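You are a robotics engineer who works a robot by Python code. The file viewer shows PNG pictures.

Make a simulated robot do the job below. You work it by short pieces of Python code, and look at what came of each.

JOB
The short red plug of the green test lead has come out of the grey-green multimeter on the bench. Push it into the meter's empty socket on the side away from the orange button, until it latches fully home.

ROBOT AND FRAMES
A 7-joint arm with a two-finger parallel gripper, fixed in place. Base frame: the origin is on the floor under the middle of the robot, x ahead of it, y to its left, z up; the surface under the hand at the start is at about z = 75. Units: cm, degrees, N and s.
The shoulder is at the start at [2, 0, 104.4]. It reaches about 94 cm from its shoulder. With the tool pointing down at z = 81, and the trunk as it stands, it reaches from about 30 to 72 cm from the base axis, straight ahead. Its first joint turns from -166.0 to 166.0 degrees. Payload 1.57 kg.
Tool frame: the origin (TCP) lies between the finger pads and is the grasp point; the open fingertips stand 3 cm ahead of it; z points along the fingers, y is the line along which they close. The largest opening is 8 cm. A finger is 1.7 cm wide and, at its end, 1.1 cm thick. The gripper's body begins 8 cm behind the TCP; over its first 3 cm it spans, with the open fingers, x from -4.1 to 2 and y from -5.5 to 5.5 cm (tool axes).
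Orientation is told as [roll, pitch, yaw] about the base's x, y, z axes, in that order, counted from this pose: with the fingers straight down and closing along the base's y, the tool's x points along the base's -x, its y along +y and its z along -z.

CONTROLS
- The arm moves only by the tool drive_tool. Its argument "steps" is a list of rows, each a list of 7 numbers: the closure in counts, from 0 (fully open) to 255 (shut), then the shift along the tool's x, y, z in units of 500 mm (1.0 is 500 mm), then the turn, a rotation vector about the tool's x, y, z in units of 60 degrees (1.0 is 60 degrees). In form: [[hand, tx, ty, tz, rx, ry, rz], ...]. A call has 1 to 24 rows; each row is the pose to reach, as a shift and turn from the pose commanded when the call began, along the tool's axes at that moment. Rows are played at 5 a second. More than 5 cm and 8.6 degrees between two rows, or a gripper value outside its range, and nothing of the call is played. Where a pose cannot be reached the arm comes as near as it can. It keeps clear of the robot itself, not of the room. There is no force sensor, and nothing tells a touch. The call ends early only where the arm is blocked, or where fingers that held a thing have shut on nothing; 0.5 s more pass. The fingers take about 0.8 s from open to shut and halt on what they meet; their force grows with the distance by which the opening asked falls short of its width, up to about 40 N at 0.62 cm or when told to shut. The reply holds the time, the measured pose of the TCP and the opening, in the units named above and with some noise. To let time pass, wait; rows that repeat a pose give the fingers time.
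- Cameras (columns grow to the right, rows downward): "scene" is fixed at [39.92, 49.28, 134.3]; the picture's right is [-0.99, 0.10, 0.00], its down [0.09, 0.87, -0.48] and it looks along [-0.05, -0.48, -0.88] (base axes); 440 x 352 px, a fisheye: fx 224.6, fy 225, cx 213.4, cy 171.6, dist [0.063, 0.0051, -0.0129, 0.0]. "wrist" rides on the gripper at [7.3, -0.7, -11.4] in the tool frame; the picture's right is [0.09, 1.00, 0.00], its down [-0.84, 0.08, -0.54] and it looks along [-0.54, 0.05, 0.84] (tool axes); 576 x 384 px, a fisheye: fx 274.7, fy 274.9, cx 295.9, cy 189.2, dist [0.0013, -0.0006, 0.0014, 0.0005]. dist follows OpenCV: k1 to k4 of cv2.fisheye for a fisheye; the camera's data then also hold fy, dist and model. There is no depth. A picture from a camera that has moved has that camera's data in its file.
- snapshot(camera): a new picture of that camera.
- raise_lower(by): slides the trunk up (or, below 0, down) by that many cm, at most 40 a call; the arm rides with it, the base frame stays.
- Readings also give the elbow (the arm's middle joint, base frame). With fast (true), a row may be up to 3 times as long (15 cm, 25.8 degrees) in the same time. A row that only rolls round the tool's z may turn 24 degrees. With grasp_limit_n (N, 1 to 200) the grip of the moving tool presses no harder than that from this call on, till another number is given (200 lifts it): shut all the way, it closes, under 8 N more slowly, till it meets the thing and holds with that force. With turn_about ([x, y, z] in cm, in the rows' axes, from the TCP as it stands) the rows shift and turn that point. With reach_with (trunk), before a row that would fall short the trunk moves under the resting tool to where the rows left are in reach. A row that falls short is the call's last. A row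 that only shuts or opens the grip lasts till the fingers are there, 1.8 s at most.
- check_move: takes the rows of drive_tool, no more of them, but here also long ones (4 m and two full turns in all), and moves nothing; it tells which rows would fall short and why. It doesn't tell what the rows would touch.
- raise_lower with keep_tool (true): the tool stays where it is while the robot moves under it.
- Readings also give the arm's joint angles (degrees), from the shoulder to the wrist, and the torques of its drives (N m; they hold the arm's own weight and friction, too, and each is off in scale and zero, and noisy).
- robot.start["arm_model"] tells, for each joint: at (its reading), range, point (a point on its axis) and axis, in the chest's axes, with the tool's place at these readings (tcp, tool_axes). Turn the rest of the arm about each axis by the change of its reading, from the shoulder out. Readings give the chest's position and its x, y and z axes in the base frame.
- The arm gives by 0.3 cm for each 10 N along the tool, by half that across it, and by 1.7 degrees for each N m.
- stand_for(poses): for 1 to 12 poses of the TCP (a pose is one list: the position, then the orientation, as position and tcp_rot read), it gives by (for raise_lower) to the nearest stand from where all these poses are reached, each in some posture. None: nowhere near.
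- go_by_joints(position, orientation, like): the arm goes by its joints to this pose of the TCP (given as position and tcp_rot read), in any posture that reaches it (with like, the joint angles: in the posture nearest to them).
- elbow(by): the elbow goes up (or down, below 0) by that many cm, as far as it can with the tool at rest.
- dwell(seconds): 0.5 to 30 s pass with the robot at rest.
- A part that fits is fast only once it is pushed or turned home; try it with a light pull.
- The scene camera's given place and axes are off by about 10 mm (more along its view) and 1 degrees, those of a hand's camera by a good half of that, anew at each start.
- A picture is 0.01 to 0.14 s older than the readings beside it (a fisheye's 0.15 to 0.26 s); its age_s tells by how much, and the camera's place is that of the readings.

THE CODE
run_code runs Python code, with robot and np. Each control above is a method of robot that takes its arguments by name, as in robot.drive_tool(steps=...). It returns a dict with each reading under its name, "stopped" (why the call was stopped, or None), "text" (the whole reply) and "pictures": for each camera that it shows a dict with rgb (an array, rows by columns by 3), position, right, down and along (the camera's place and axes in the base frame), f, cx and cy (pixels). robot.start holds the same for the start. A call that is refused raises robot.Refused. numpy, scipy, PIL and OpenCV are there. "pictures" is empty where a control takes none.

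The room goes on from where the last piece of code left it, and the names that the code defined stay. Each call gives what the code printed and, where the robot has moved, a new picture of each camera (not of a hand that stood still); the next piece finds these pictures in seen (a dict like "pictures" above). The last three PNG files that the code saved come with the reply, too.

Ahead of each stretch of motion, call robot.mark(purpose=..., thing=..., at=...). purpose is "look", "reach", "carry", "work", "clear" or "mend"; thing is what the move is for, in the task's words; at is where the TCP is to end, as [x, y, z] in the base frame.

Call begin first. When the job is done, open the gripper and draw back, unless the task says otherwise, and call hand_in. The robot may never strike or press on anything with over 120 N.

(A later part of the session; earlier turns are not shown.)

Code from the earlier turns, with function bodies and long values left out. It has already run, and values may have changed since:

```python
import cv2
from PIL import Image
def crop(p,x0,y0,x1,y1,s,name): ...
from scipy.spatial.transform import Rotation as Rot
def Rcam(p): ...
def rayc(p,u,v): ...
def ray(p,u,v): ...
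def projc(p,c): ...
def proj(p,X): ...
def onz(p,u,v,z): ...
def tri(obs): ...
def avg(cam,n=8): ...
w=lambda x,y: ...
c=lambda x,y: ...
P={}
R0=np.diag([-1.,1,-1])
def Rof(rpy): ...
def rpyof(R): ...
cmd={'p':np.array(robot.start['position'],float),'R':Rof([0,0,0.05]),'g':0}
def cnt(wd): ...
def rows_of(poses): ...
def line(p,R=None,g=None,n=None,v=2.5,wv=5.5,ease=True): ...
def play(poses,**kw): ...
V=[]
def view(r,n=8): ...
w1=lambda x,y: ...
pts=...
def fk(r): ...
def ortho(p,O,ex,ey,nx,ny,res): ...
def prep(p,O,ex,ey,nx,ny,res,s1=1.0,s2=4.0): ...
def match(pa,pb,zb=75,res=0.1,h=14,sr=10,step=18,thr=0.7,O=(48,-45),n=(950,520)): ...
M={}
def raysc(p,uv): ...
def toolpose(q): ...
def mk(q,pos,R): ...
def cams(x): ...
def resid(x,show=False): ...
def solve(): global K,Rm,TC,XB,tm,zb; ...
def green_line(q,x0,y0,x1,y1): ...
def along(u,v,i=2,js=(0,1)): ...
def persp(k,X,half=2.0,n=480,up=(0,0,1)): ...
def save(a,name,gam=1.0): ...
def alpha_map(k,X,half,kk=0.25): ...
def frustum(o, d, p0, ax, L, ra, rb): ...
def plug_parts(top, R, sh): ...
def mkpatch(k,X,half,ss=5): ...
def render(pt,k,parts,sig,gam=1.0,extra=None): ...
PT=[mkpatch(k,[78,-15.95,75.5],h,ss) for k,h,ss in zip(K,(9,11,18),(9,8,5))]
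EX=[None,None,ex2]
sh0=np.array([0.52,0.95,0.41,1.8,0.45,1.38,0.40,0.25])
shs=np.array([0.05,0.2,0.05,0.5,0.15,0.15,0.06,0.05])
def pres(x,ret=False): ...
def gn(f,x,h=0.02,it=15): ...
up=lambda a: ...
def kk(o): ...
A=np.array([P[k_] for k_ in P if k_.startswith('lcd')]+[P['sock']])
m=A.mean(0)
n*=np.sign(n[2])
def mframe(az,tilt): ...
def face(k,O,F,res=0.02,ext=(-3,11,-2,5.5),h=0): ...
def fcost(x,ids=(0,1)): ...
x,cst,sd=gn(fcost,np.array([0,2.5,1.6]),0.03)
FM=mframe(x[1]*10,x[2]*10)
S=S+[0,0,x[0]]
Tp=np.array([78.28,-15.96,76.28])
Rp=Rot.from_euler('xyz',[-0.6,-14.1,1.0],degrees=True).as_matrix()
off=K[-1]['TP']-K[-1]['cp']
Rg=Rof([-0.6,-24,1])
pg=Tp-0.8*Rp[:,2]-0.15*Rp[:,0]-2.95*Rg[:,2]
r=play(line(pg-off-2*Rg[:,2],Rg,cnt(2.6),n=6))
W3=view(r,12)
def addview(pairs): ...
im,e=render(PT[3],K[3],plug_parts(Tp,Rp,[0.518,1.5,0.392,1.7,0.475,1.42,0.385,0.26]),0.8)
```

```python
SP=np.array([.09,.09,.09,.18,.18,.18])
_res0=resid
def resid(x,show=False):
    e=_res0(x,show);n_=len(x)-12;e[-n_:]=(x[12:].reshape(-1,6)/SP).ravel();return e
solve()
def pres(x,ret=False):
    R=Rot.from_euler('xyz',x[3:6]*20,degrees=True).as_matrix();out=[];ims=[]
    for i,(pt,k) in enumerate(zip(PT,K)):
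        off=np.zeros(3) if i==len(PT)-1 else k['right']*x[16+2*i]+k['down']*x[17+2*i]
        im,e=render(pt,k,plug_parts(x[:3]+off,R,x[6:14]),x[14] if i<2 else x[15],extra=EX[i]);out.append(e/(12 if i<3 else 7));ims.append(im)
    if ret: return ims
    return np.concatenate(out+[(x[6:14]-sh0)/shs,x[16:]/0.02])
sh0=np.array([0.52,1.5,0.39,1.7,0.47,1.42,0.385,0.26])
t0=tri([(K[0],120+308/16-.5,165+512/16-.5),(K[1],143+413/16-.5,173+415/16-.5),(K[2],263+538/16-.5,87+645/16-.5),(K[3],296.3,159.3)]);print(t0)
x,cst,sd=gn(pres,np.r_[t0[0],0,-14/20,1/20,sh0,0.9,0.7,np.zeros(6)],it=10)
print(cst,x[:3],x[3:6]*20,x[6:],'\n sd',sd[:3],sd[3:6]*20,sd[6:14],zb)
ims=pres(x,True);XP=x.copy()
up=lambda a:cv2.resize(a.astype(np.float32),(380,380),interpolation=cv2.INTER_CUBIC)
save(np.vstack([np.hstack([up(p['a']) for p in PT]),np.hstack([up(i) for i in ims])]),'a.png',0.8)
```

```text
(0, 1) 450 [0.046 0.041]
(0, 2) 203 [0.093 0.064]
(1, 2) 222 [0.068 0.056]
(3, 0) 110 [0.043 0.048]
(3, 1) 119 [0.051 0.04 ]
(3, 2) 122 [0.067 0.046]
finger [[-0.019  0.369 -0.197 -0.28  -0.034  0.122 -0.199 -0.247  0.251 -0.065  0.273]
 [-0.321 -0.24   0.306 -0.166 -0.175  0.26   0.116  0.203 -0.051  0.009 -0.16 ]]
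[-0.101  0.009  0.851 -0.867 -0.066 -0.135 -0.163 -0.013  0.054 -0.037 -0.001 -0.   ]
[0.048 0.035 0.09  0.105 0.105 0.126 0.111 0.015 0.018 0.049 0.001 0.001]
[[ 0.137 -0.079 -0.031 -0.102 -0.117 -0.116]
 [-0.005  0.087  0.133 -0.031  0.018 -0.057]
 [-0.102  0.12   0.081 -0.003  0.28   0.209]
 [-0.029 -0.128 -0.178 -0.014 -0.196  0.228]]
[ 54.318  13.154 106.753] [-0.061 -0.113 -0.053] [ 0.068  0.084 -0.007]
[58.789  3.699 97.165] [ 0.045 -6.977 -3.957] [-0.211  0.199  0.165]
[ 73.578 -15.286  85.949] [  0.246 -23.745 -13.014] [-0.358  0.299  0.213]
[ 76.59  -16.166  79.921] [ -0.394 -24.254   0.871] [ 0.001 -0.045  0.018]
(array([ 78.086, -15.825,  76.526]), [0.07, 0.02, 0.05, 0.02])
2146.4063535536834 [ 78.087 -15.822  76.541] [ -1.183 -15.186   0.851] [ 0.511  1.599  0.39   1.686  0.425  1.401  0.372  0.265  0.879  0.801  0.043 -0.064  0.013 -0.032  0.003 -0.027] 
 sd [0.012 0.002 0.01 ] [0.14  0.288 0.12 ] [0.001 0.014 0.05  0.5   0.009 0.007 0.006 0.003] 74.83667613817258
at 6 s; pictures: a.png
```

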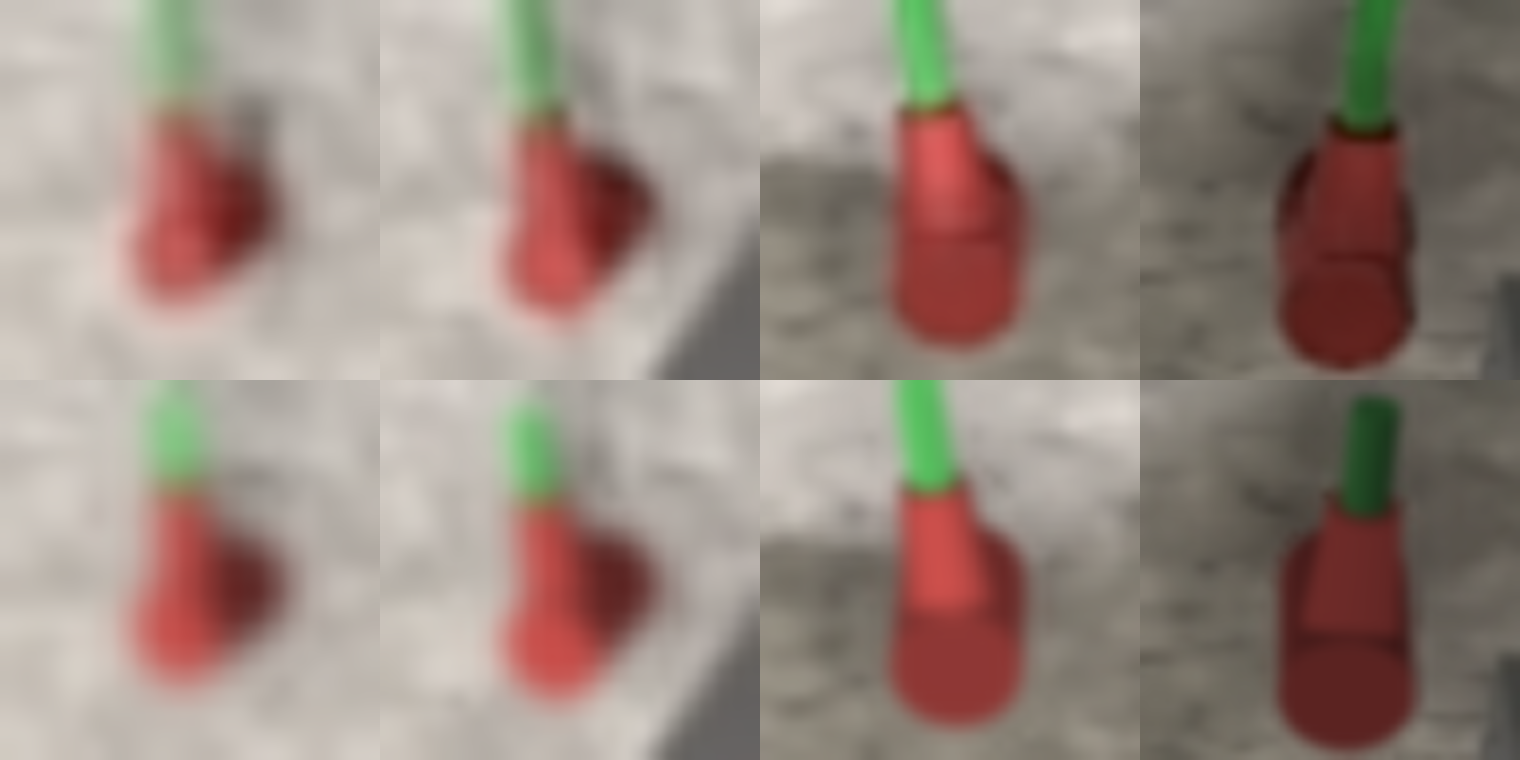

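```python
Tp=XP[:3].copy();Rp=Rot.from_euler('xyz',XP[3:6]*20,degrees=True).as_matrix();SH=XP[6:14].copy()
pg=Tp-0.8*Rp[:,2]-0.15*Rp[:,0]-2.96*K[-1]['TR'][:,2];print(pg,pg-K[-1]['TP'])
r=play(line(cmd['p']+pg-K[-1]['TP'],Rof([-1.0,-24,1]),cnt(2.1),n=4))
W4=view(r,12);addview([1,2,3])
k=K[-1];print('top in tool',(Tp-k['TP'])@k['TR'],'axis',-Rp[:,2]@k['TR'])
crop(W4,240,120,340,220,10,'b.png')
```

```text
[ 76.936 -15.836  78.429] [ 0.346  0.33  -1.492]
time_s: 7.3
position: [76.83, -15.66, 78.55]
tcp_rot: [-1.0, -24.0, 0.9]
gripper_width: 2.18
joint angles: [14.6, 70.7, 3.6, 48.5, 2.9, 37.3, -16.8]
joint torques: [-0.66, -25.93, 0.67, -5.46, 0.08, -0.34, 0.03]
elbow: [36.18, -8.67, 112.97]
joints allow a turn about the tool's z of: [210.0, -180.0]
trunk travel left (down, up): [-5.9, 5.6]
chest position: [-0.09, -0.02, 104.38]
chest axes: [[1.0, 0.0, 0.0], [0.0, 1.0, 0.0], [0.0, 0.0, 1.0]]
cmd [ 76.935 -15.791  78.411] [ -1. -24.   1.] stopped None
(0, 1) 450 [0.047 0.041]
(0, 2) 203 [0.092 0.063]
(1, 2) 222 [0.07  0.058]
(3, 0) 110 [0.042 0.047]
(3, 1) 119 [0.05  0.043]
(3, 2) 122 [0.071 0.044]
(4, 1) 196 [0.042 0.039]
(4, 2) 204 [0.044 0.03 ]
(4, 3) 245 [0.056 0.034]
finger [[-0.012  0.37  -0.201 -0.294 -0.029  0.124 -0.207 -0.249  0.25  -0.052  0.275]
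 [-0.336 -0.255  0.322 -0.157 -0.186  0.273  0.124  0.19  -0.057  0.017 -0.156]]
[-0.093  0.004  0.85  -0.877 -0.093 -0.153 -0.114 -0.013  0.055 -0.038 -0.001 -0.   ]
[0.047 0.034 0.089 0.098 0.097 0.121 0.1   0.015 0.018 0.049 0.001 0.001]
[[ 0.139 -0.086 -0.039 -0.099 -0.098 -0.13 ]
 [-0.004  0.093  0.137 -0.025  0.037 -0.073]
 [-0.114  0.153  0.104  0.01   0.298  0.189]
 [-0.044 -0.081 -0.147 -0.021 -0.172  0.204]
 [ 0.024 -0.079 -0.051 -0.032 -0.082  0.083]]
[ 54.317  13.145 106.742] [-0.059 -0.093 -0.067] [ 0.067  0.075 -0.018]
[58.787  3.704 97.167] [ 0.049 -6.957 -3.973] [-0.213  0.204  0.167]
[ 73.564 -15.255  85.968] [  0.254 -23.725 -13.037] [-0.373  0.33   0.232]
[ 76.573 -16.124  79.947] [ -0.401 -24.23    0.85 ] [-0.016 -0.003  0.044]
[ 76.949 -15.817  78.526] [ -0.896 -24.109   0.869] [ 0.014 -0.026  0.115]
top in tool [-0.228  0.013  2.277] axis [ 0.155 -0.005  0.988]
at 7 s; pictures: scene, wrist, b.png
```

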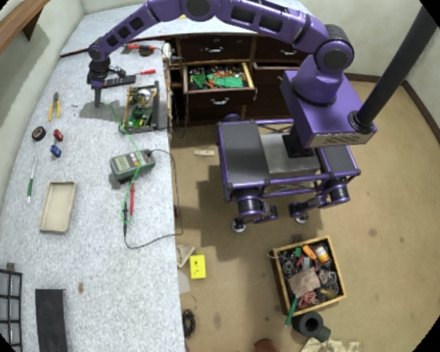

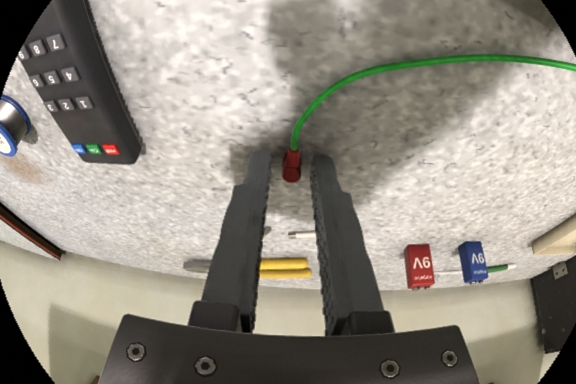

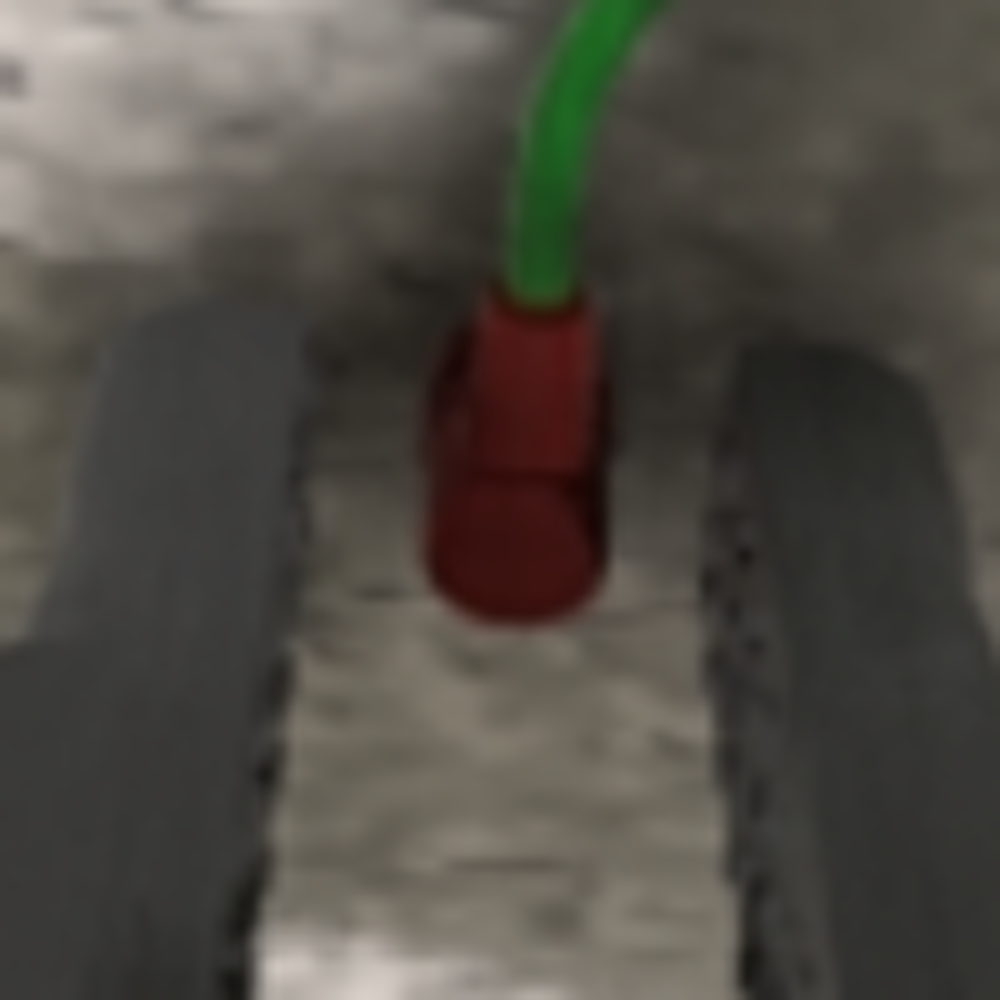

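```python
r=play([(cmd['p'],cmd['R'],cnt(1.4)),(cmd['p'],cmd['R'],255)])
G0=avg('wrist',12)
a=np.hstack([W4['rgbf'][130:200,257:327],G0['rgbf'][130:200,257:327]])
save(cv2.resize(a.astype(np.float32),None,fx=10,fy=10,interpolation=cv2.INTER_CUBIC),'a.png',0.65)
```

```text
time_s: 8.3
position: [76.84, -15.67, 78.57]
tcp_rot: [-1.0, -24.0, 0.9]
gripper_width: 0.87
joint angles: [14.6, 70.7, 3.6, 48.5, 2.9, 37.3, -16.8]
joint torques: [-0.81, -25.43, 0.76, -5.4, 0.07, -0.23, -0.01]
elbow: [36.18, -8.67, 112.97]
joints allow a turn about the tool's z of: [210.0, -180.0]
trunk travel left (down, up): [-5.9, 5.6]
chest position: [-0.09, -0.02, 104.38]
chest axes: [[1.0, 0.0, 0.0], [0.0, 1.0, 0.0], [0.0, 0.0, 1.0]]
cmd [ 76.935 -15.791  78.411] [ -1. -24.   1.] stopped None
at 8 s; pictures: scene, wrist, a.png
```

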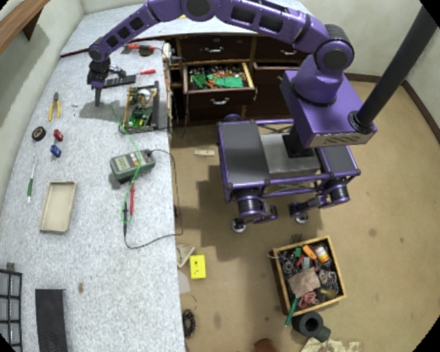

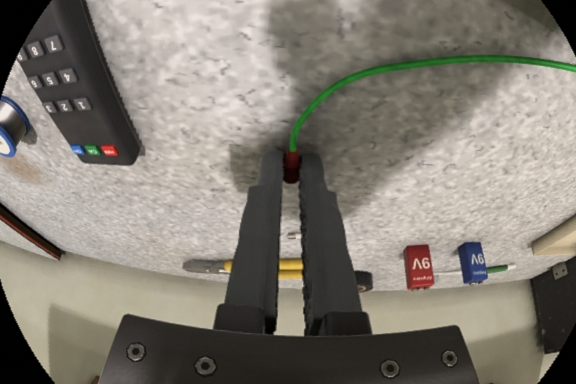

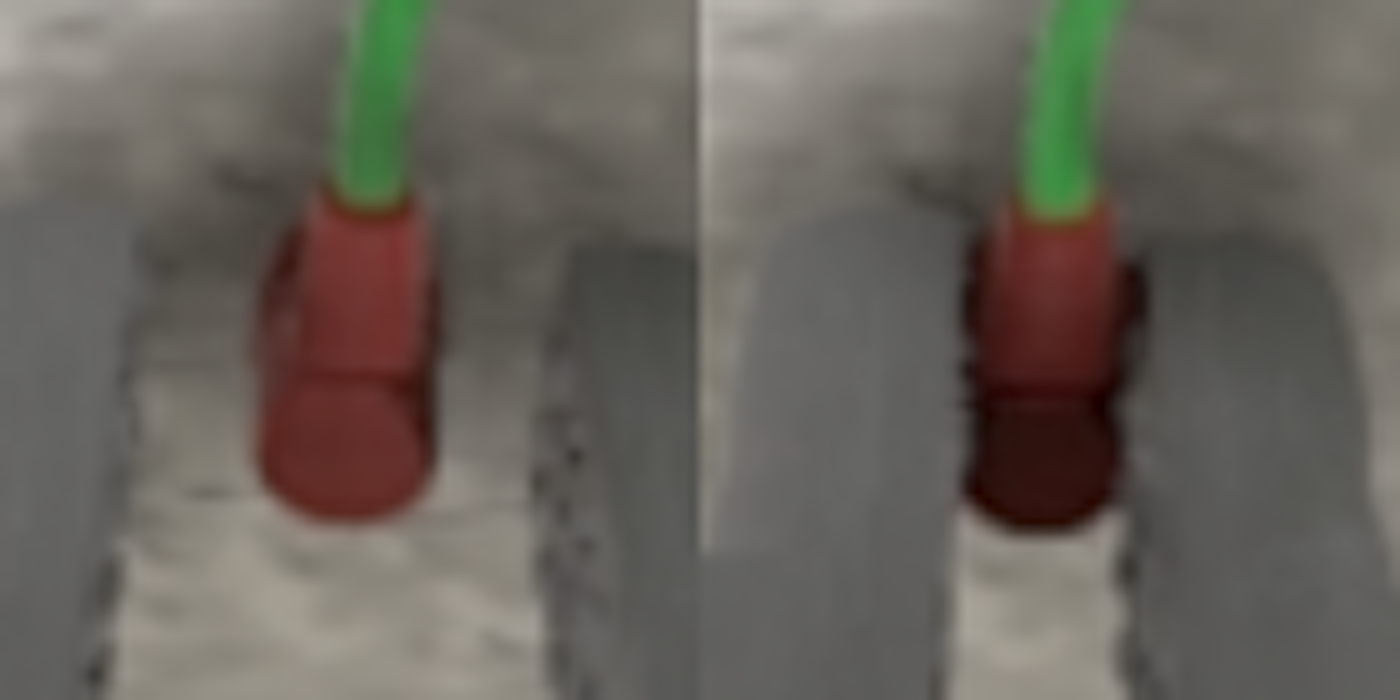

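```python
def bez(ctrl,R,g,n,rdelay=0.0):
    C=[cmd['p']]+[np.array(c_,float) for c_ in ctrl];rv=Rot.from_matrix(cmd['R'].T@R).as_rotvec();out=[]
    for i in range(1,n+1):
        t=i/n;s=0.5*t+0.5*(3*t*t-2*t**3);Q=C
        while len(Q)>1: Q=[a+(b-a)*s for a,b in zip(Q,Q[1:])]
        t2=max(0,(t-rdelay)/(1-rdelay));s2=0.6*t2+0.4*(3*t2*t2-2*t2**3)
        out.append((Q[0],cmd['R']@Rot.from_rotvec(rv*s2).as_matrix(),cmd['g']+(g-cmd['g'])*t))
    return out
k=K[-1];Rpt=Rot.from_rotvec([0,8.9,0],degrees=True).as_matrix()@R0;print(Rpt)   # plug axes (forward,left,up) in the tool
FM=mframe(26,19)
def tool_for(F,phi): return F@Rot.from_euler('z',phi,degrees=True).as_matrix()@Rpt.T
Ri=tool_for(FM,92);pi_=np.array([55.7,11.5,78.2])-3.9*Ri[:,2];print(rpyof(Ri),pi_,Ri[:,2])
Rmid=cmd['R']@Rot.from_rotvec(0.75*Rot.from_matrix(cmd['R'].T@Ri).as_rotvec()).as_matrix()
path=bez([[75.5,-15,85],[74,-5,90],[66,3,90.5]],Rmid,255,16,0.1)
print(robot.check_move(steps=rows_of(path+[(pi_+5*FM[:,2],Ri,255),(pi_,Ri,255)]))['text'])
robot.mark(purpose='carry',thing='short red plug to the empty socket of the multimeter',at=[round(float(v),1) for v in pi_])
r=play(path)
W5=view(r,12);C5=avg('scene',12)
a=np.hstack([G0['rgbf'][130:200,257:327],W5['rgbf'][130:200,257:327]])
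save(cv2.resize(a.astype(np.float32),None,fx=10,fy=10,interpolation=cv2.INTER_CUBIC),'a.png',0.65)
crop(C5,70,90,180,230,8,'b.png')
```

```text
[[-0.988  0.    -0.155]
 [ 0.     1.     0.   ]
 [ 0.155  0.    -0.988]]
[-19.17   -7.762 120.803] [54.855 10.417 81.85 ] [ 0.217  0.278 -0.936]
every row is in reach
time_s: 12.0
position: [65.94, 2.95, 90.68]
tcp_rot: [-18.8, -14.9, 92.3]
gripper_width: 0.87
joint angles: [24.4, 46.1, 33.5, 84.6, -12.7, 36.7, -84.4]
joint torques: [-0.88, -19.63, 3.43, -4.6, 0.05, -0.27, -0.03]
elbow: [28.22, -9.84, 127.12]
joints allow a turn about the tool's z of: [300.0, -120.0]
trunk travel left (down, up): [-5.9, 5.6]
chest position: [-0.08, -0.03, 104.38]
chest axes: [[1.0, 0.0, -0.0001], [0.0, 1.0, 0.0001], [0.0001, -0.0001, 1.0]]
cmd [66.   3.  90.5] [-18.962 -14.746  92.519] stopped None
at 12 s; pictures: scene, wrist, a.png, b.png
```

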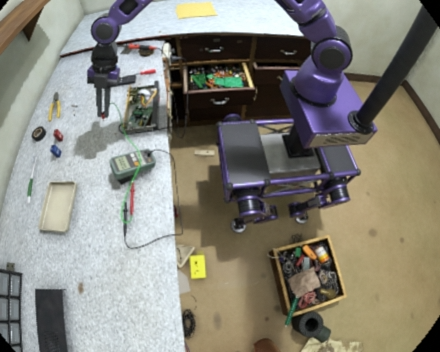

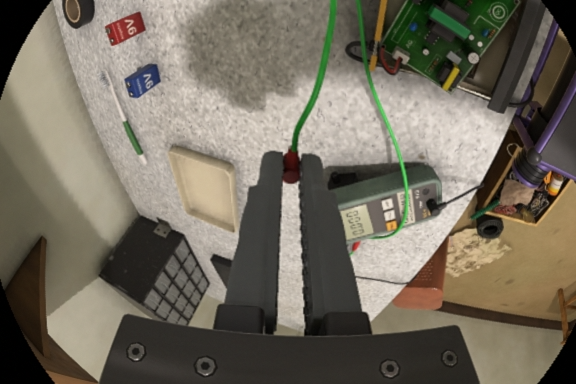

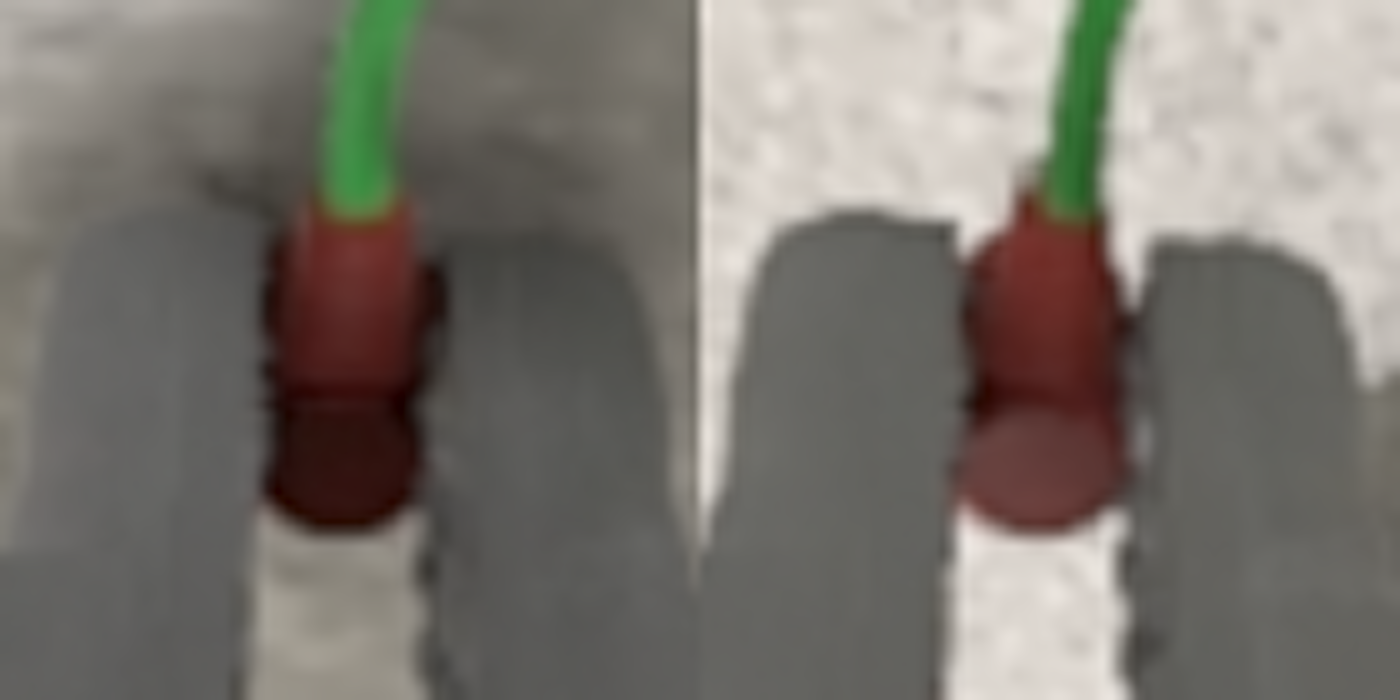

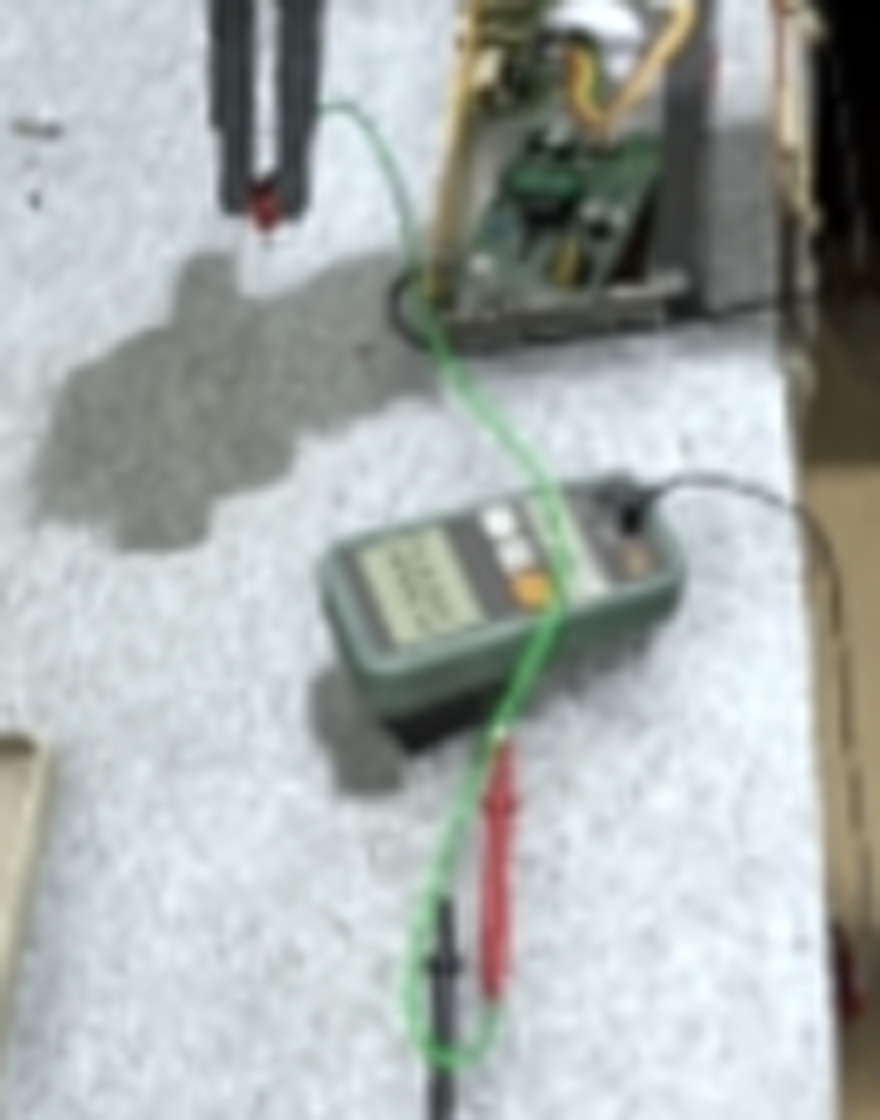

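```python
addview([0,1,2,3])
C5=avg('scene',30);W5b=avg('wrist',30)
def zoom(q,x0,y0,x1,y1,s): return cv2.resize(q['rgbf'][y0:y1,x0:x1].astype(np.float32),None,fx=s,fy=s,interpolation=cv2.INTER_LANCZOS4)
save(np.hstack([zoom(C5,91,105,115,129,30),zoom(W5b,275,135,311,171,20)]),'a.png')
for k_,o in pts.items():
    P[k_],e=tri(kk(o))
S=P['sock'].copy()
def fcost(x,ids=(0,1,5)):
    F=mframe(x[1]*10,x[2]*10);O=S+[0,0,x[0]];o=[]
    for i in ids:
        im=face(K[i],O,F,0.05,(0.5,8.8,-0.4,3.9));g=np.log(np.maximum(im.mean(2),3));hp=cv2.GaussianBlur(g,(0,0),1.5)-cv2.GaussianBlur(g,(0,0),5)
        s=8.8-np.arange(hp.shape[0])*0.05;a=hp[(s>5.9)|(s<1.7)].ravel();o.append(a/a.std())
    m=np.mean(o,0);return np.concatenate([a-m for a in o])
x,cst,sd=gn(fcost,np.array([-0.3,2.6,1.9]),0.03);print(x,cst,sd)
FM=mframe(x[1]*10,x[2]*10);S=S+[0,0,x[0]];print(S)
save(np.hstack([face(K[0],S,FM,0.0125),face(K[1],S,FM,0.0125)*1.8,face(K[5],S,FM,0.0125)*1.2]),'b.png')
```

```text
(0, 1) 450 [0.051 0.044]
(0, 2) 203 [0.1   0.072]
(1, 2) 222 [0.078 0.066]
(3, 0) 110 [0.048 0.049]
(3, 1) 119 [0.055 0.042]
(3, 2) 122 [0.072 0.043]
(4, 1) 196 [0.04  0.038]
(4, 2) 204 [0.043 0.029]
(4, 3) 245 [0.057 0.035]
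(5, 0) 178 [0.079 0.056]
(5, 1) 182 [0.115 0.075]
(5, 2) 103 [0.065 0.047]
(5, 3) 84 [0.092 0.036]
finger [[ 0.087  0.507 -0.336 -0.43  -0.026  0.066 -0.264 -0.207  0.055  0.063  0.393]
 [-0.259 -0.083  0.271 -0.098 -0.125  0.239  0.198  0.348 -0.029  0.02  -0.05 ]]
[-0.022  0.018  0.757 -0.841 -0.153 -0.089 -0.033 -0.003  0.076 -0.041 -0.001  0.   ]
[0.037 0.029 0.078 0.082 0.083 0.115 0.092 0.015 0.016 0.049 0.001 0.001]
[[ 0.104 -0.075 -0.032 -0.015 -0.063 -0.115]
 [-0.03   0.109  0.132  0.042  0.063 -0.057]
 [-0.125  0.168  0.114  0.036  0.321  0.185]
 [-0.049 -0.041 -0.132 -0.019 -0.142  0.2  ]
 [ 0.02  -0.04  -0.034 -0.032 -0.046  0.076]
 [ 0.08  -0.12  -0.048  0.003 -0.081 -0.058]]
[ 54.276  13.174 106.746] [ 0.026 -0.058 -0.052] [ 0.026  0.104 -0.014]
[58.756  3.733 97.158] [ 0.114 -6.926 -3.965] [-0.244  0.233  0.158]
[ 73.55  -15.237  85.972] [  0.276 -23.697 -13.05 ] [-0.387  0.348  0.237]
[ 76.565 -16.084  79.957] [ -0.398 -24.199   0.845] [-0.025  0.037  0.054]
[ 76.942 -15.779  78.537] [ -0.895 -24.074   0.862] [0.007 0.012 0.126]
[66.055  2.892 90.637] [-18.778 -14.943  92.173] [ 0.055 -0.108  0.137]
[-0.414  2.611  1.915] 1612.8088 [0.007 0.003 0.006]
[55.717 11.522 78.229]
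at 12 s; pictures: a.png, b.png
```

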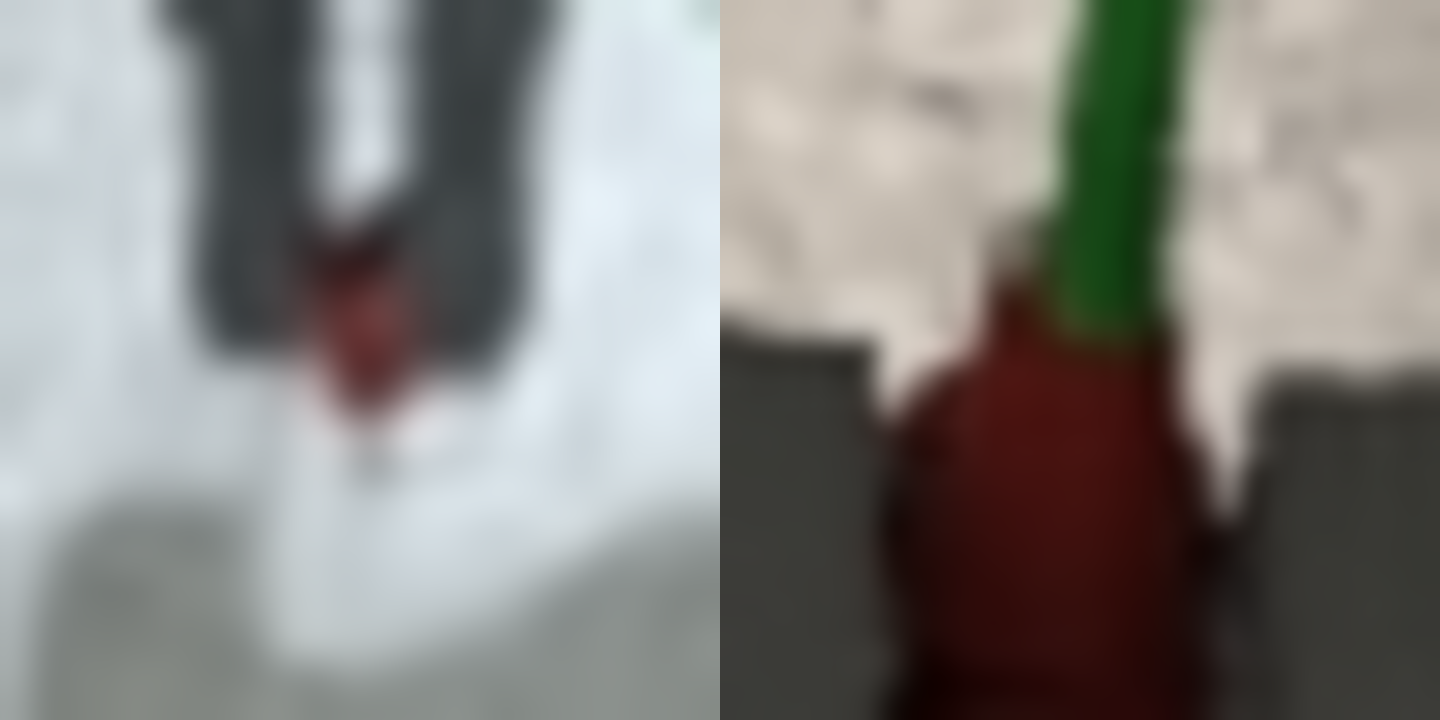

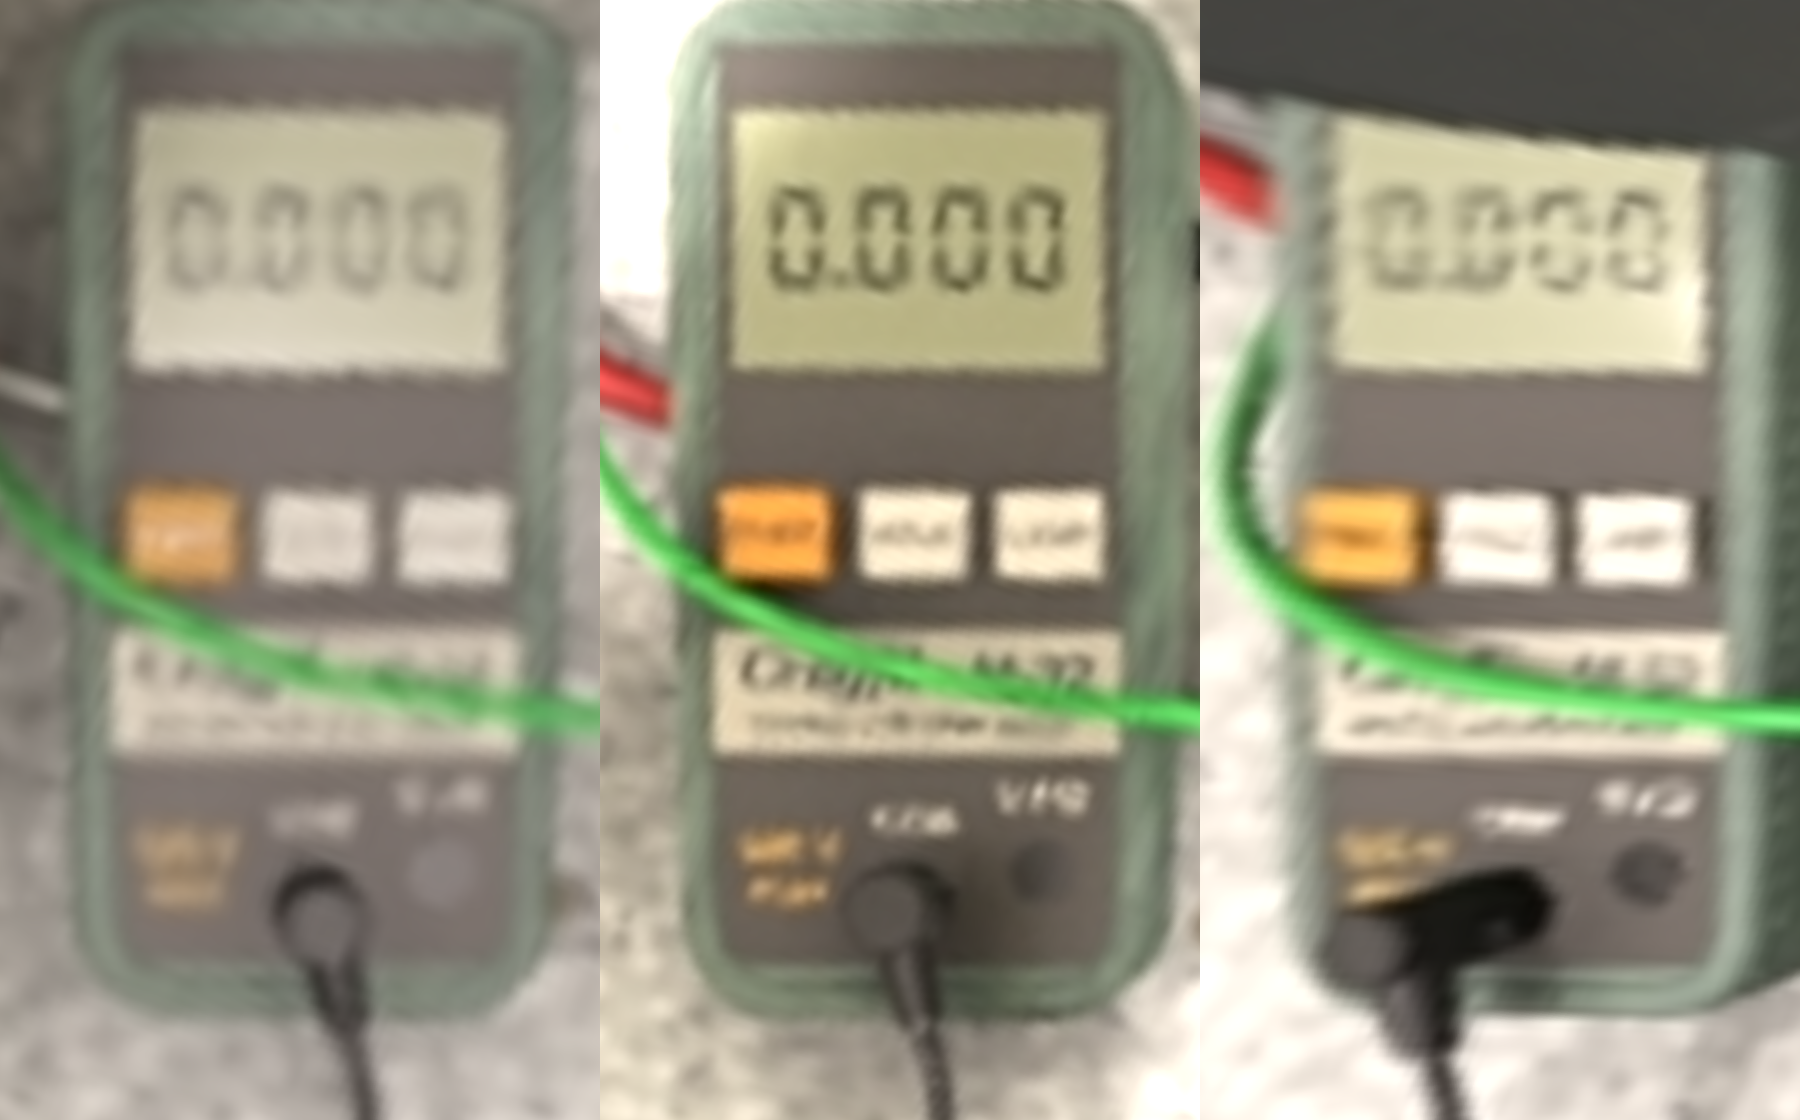

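```python
TC=mk(W5b,tm,Rm)
def circ(c_,ax,r_,n=60):
    a=np.cross(ax,[0.1,1,0.01]);a/=np.linalg.norm(a);b=np.cross(ax,a);t=np.linspace(0,2*np.pi,n)[:,None];return c_+r_*(np.cos(t)*a+np.sin(t)*b)
def overlay(q,cam,curves,x0,y0,x1,y1,s,gam=0.7):
    im=np.ascontiguousarray((255*np.clip(zoom(q,x0,y0,x1,y1,s)/255,0,1)**gam).astype(np.uint8))
    for C_,col in curves:
        uv=(proj(cam,C_)-[x0,y0]+.5)*s-.5;cv2.polylines(im,[np.round(uv*16).astype(np.int32)],False,col,1,cv2.LINE_AA,4)
    return im
def plugcurves(top,R,Lp=2.9):
    f,l,u=R.T
    return [(circ(top,u,SH[0]),(255,255,0)),(circ(top-u*SH[1],u,SH[0]),(0,255,255)),(circ(top-u*SH[4]-f*SH[5],f,SH[7]),(255,0,255)),(circ(top-u*Lp,u,0.2),(0,0,255))]
# pose before the grip, from five views
PT.append(mkpatch(K[4],[77.9,-15.8,75.9],25,4));EX.append(None)
x,cst,sd=gn(pres,np.r_[XP[:3]+[0,0.05,0.1],XP[3:],0,0],it=7);XP=x.copy()
print(cst,x[:3],x[3:6]*20,x[6:],zb)
Tp=XP[:3].copy();Rp=Rot.from_euler('xyz',XP[3:6]*20,degrees=True).as_matrix();SH=XP[6:14].copy()
k=K[4];top_t=(Tp-k['TP'])@k['TR'];Rpt=k['TR'].T@Rp;print(top_t,-Rpt[:,2])
Image.fromarray(np.hstack([overlay(q,TC,plugcurves(top_t,Rpt),274,135,308,190,15) for q in (W4,G0,W5b)])).save('a.png')
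```

```text
3335.8747390414533 [ 77.927 -15.752  76.67 ] [ -1.179 -15.832   0.787] [ 0.506  1.631  0.39   1.7    0.43   1.415  0.373  0.269  0.882  0.769  0.03  -0.052  0.003 -0.021  0.004 -0.013  0.002  0.011] 74.9668636679366
[-0.138  0.045  2.106] [ 0.143 -0.005  0.99 ]
at 12 s; pictures: a.png
```

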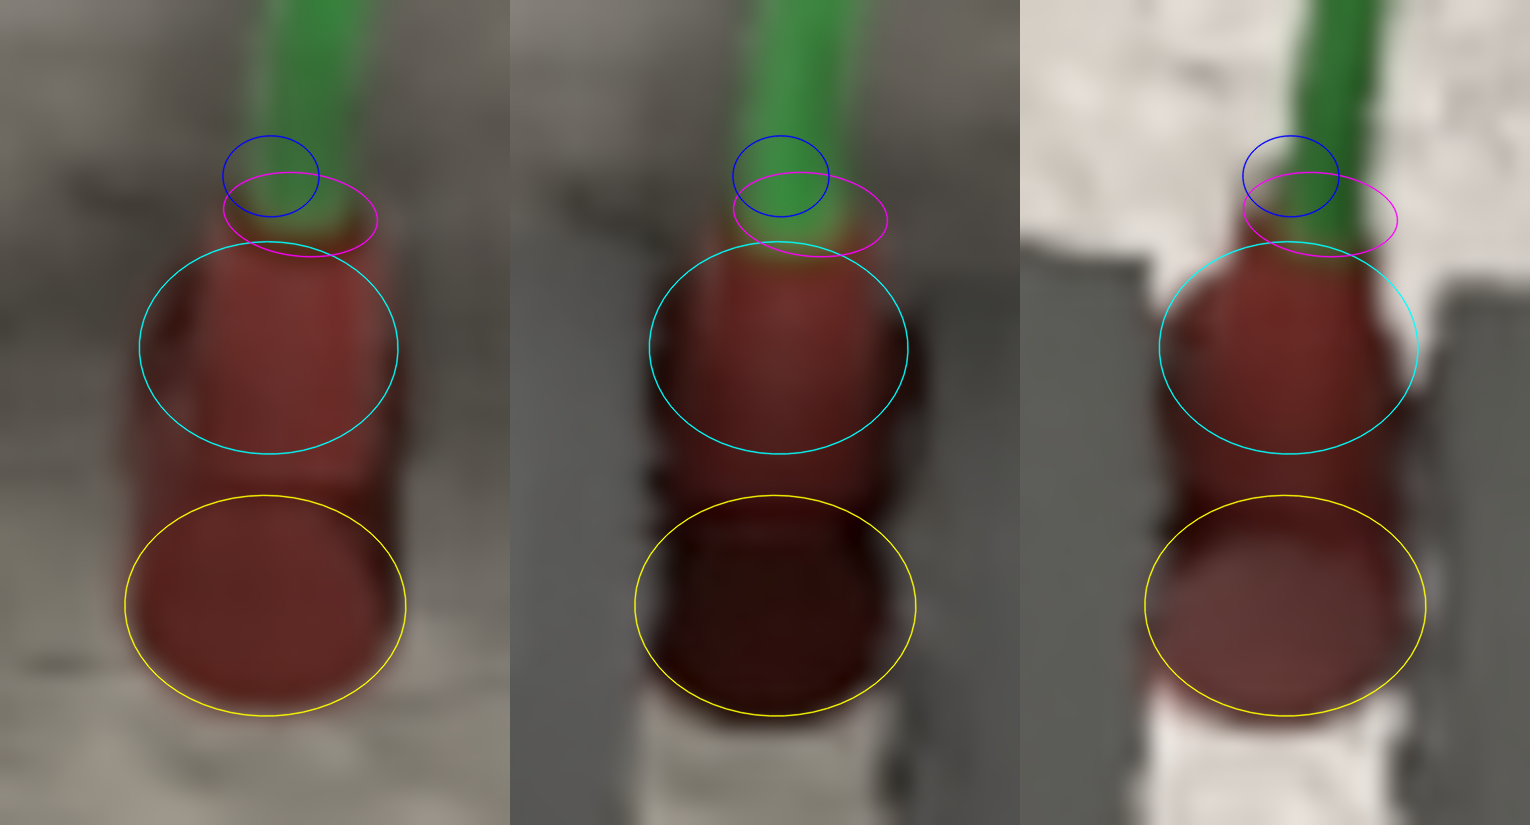

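```python
top_t=np.array([-0.20,0.025,2.11]);Rpt=Rot.from_rotvec([0,8.2,0],degrees=True).as_matrix()@R0
bot_t=top_t-1.6*Rpt[:,2]
SK=S+FM@[0.09,-0.05,0];print(SK)
Ri=tool_for(FM,92)
def tcp_at(h): return SK+h*FM[:,2]-Ri@bot_t
path=bez([tcp_at(8.5)+[2,-1,0],tcp_at(3.2)],Ri,255,11)
r=play(path)
W6=view(r,16);C6=avg('scene',12)
addview([0,1,5])
k=K[-1];print('head bottom in meter frame',(k['TP']+k['TR']@bot_t-SK)@FM,'axis',(k['TR']@Rpt[:,2])@FM)
cv_=[(k['TP']+c_@k['TR'].T,col) for c_,col in plugcurves(top_t,Rpt)]+[(circ(SK,FM[:,2],0.42),(255,128,0))]
Image.fromarray(np.hstack([overlay(W6,k,c_,252,95,332,195,9) for c_ in ([],cv_)])).save('a.png')
crop(C6,90,90,190,230,8,'b.png')
```

```text
[55.815 11.515 78.258]
time_s: 14.7
position: [53.9, 10.24, 84.74]
tcp_rot: [-19.0, -7.2, 120.5]
gripper_width: 0.87
joint angles: [24.1, 41.1, 37.5, 108.8, -22.4, 23.7, -96.8]
joint torques: [-0.35, -17.09, 3.6, -3.9, 0.06, -0.22, -0.01]
elbow: [26.54, -8.65, 129.72]
joints allow a turn about the tool's z of: [340.0, -110.0]
trunk travel left (down, up): [-5.9, 5.6]
chest position: [-0.09, -0.03, 104.38]
chest axes: [[1.0, 0.0, 0.0], [0.0, 1.0, 0.0001], [0.0, -0.0001, 1.0]]
cmd [54.05  10.095 84.752] [-19.289  -7.089 120.702] stopped None
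(0, 1) 450 [0.051 0.046]
(0, 2) 203 [0.102 0.078]
(1, 2) 222 [0.079 0.071]
(3, 0) 110 [0.05 0.05]
(3, 1) 119 [0.058 0.041]
(3, 2) 122 [0.072 0.042]
(4, 1) 196 [0.041 0.039]
(4, 2) 204 [0.042 0.03 ]
(4, 3) 245 [0.059 0.036]
(5, 0) 178 [0.08  0.057]
(5, 1) 182 [0.11  0.073]
(5, 2) 103 [0.064 0.039]
(5, 3) 84 [0.088 0.036]
(6, 0) 124 [0.061 0.057]
(6, 1) 196 [0.044 0.06 ]
(6, 5) 67 [0.165 0.106]
finger [[ 0.103  0.565 -0.404 -0.458 -0.054  0.016 -0.274 -0.191 -0.059  0.06   0.431]
 [-0.191 -0.009  0.199 -0.133 -0.071  0.181  0.174  0.41  -0.006 -0.011 -0.052]]
[-0.004  0.049  0.709 -0.766 -0.141  0.004 -0.021 -0.001  0.083 -0.05  -0.001  0.001]
[0.031 0.025 0.072 0.07  0.074 0.104 0.089 0.015 0.014 0.048 0.001 0.001]
[[ 0.131 -0.034 -0.023  0.076 -0.062 -0.127]
 [-0.018  0.141  0.124  0.113  0.052 -0.061]
 [-0.131  0.171  0.098  0.062  0.302  0.189]
 [-0.052 -0.036 -0.15   0.006 -0.155  0.204]
 [ 0.018 -0.036 -0.052 -0.01  -0.057  0.08 ]
 [ 0.104 -0.056 -0.051 -0.015 -0.032 -0.046]
 [-0.053 -0.15   0.055  0.009 -0.119  0.009]]
[ 54.302  13.231 106.756] [ 0.116 -0.058 -0.064] [ 0.052  0.161 -0.004]
[58.771  3.777 97.152] [ 0.187 -6.933 -3.979] [-0.229  0.277  0.152]
[ 73.546 -15.231  85.959] [  0.31  -23.709 -13.059] [-0.391  0.354  0.223]
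[ 76.563 -16.076  79.941] [ -0.372 -24.213   0.838] [-0.026  0.045  0.039]
[ 76.941 -15.772  78.521] [ -0.871 -24.085   0.855] [0.006 0.02  0.111]
[66.07   2.955 90.629] [-18.727 -14.927  92.172] [ 0.07  -0.045  0.129]
[53.993 10.264 84.826] [-18.935  -7.214 120.485] [-0.056  0.169  0.074]
head bottom in meter frame [0.025 0.179 3.263] axis [ 0.006 -0.001  1.   ]
at 15 s; pictures: scene, wrist, a.png, b.png
```

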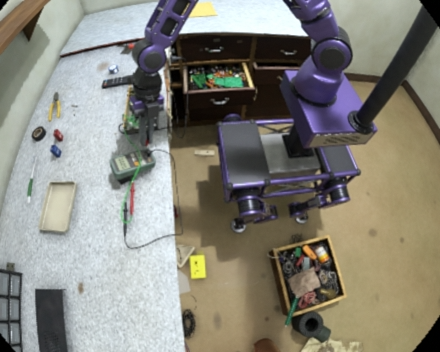

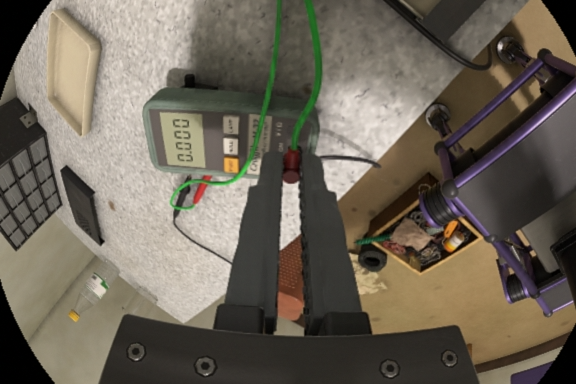

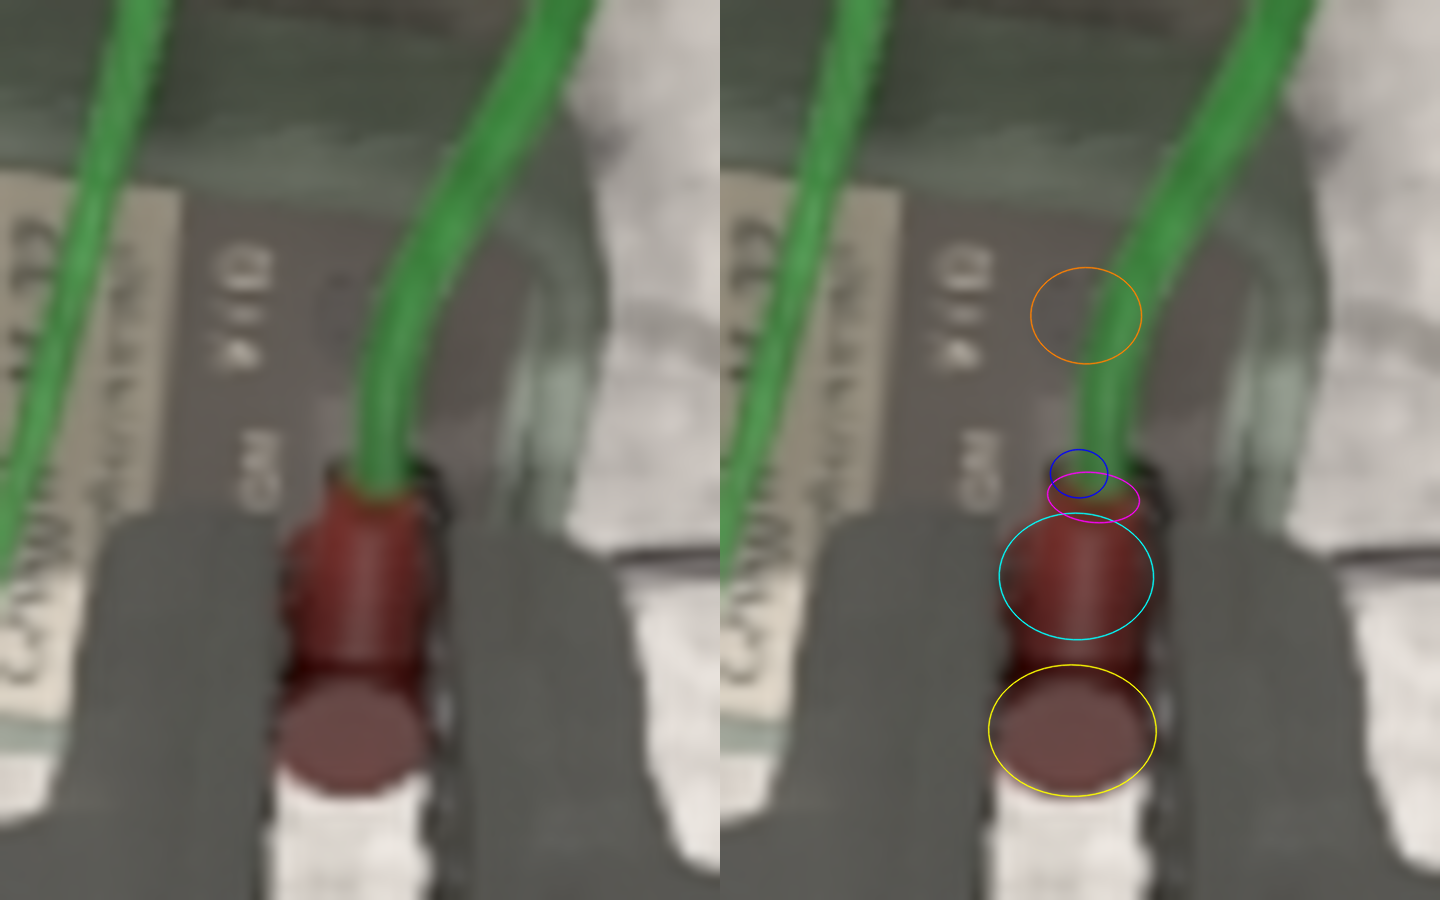

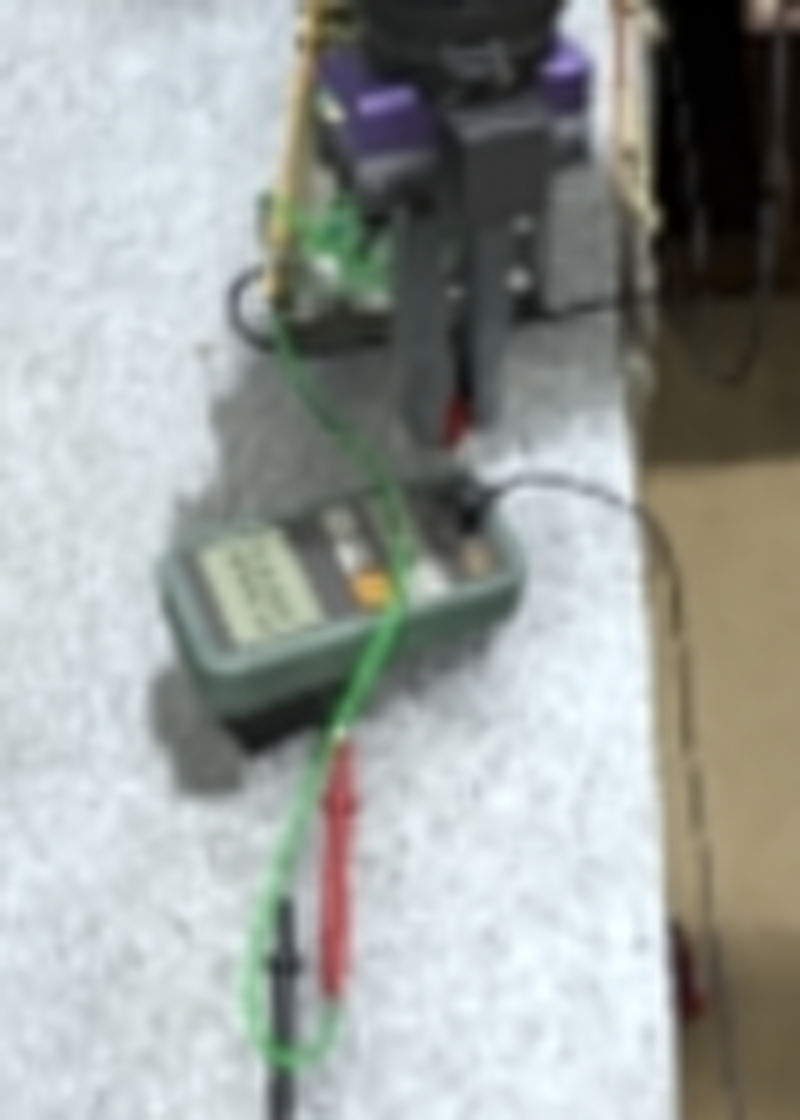

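```python
def hpface(k,O,F,ext,res=0.03):
    im=face(k,O,F,res,ext);g=np.log(np.maximum(im.mean(2),3));hp=cv2.GaussianBlur(g,(0,0),0.07/res)-cv2.GaussianBlur(g,(0,0),0.25/res);return (hp-hp.mean())/hp.std()
for name,ext in(('V/ohm',(0.5,1.65,-0.75,0.9)),('lcd',(6.8,9.0,-0.4,3.5)),('label edge',(1.2,1.85,-0.9,1.4))):
    hs=np.arange(-0.4,0.4,0.01)
    for pr in((0,6),(1,6),(0,5),(1,5),(5,6)):
        sc=[(hpface(K[pr[0]],SK+h*FM[:,2],FM,ext)*hpface(K[pr[1]],SK+h*FM[:,2],FM,ext)).mean() for h in hs];print(name,pr,round(hs[np.argmax(sc)],2),round(float(max(sc)),2),end=' | ')
    print()
tl=[]
for i in(0,1,5,6):
    im=face(K[i],SK,FM,0.008,(-1.5,1.8,-1.2,1.8));g=im[...,0];c_=np.median(g[150:330,150:330]);im=np.clip((im/c_-1)*2.2+0.55,0,1)*255
    im=np.ascontiguousarray(im.astype(np.uint8));cv2.circle(im,(225,225),53,(255,128,0),1,cv2.LINE_AA);tl.append(im)
Image.fromarray(np.hstack(tl)).save('a.png')
```

```text
V/ohm (0, 6) -0.07 0.94 | V/ohm (1, 6) -0.11 0.93 | V/ohm (0, 5) -0.06 0.91 | V/ohm (1, 5) -0.05 0.91 | V/ohm (5, 6) -0.08 0.95 | 
lcd (0, 6) -0.01 0.86 | lcd (1, 6) -0.01 0.96 | lcd (0, 5) -0.01 0.87 | lcd (1, 5) -0.02 0.87 | lcd (5, 6) -0.03 0.86 | 
label edge (0, 6) -0.19 0.91 | label edge (1, 6) -0.14 0.94 | label edge (0, 5) 0.12 0.94 | label edge (1, 5) 0.08 0.99 | label edge (5, 6) -0.07 0.98 |
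at 15 s; pictures: a.png
```

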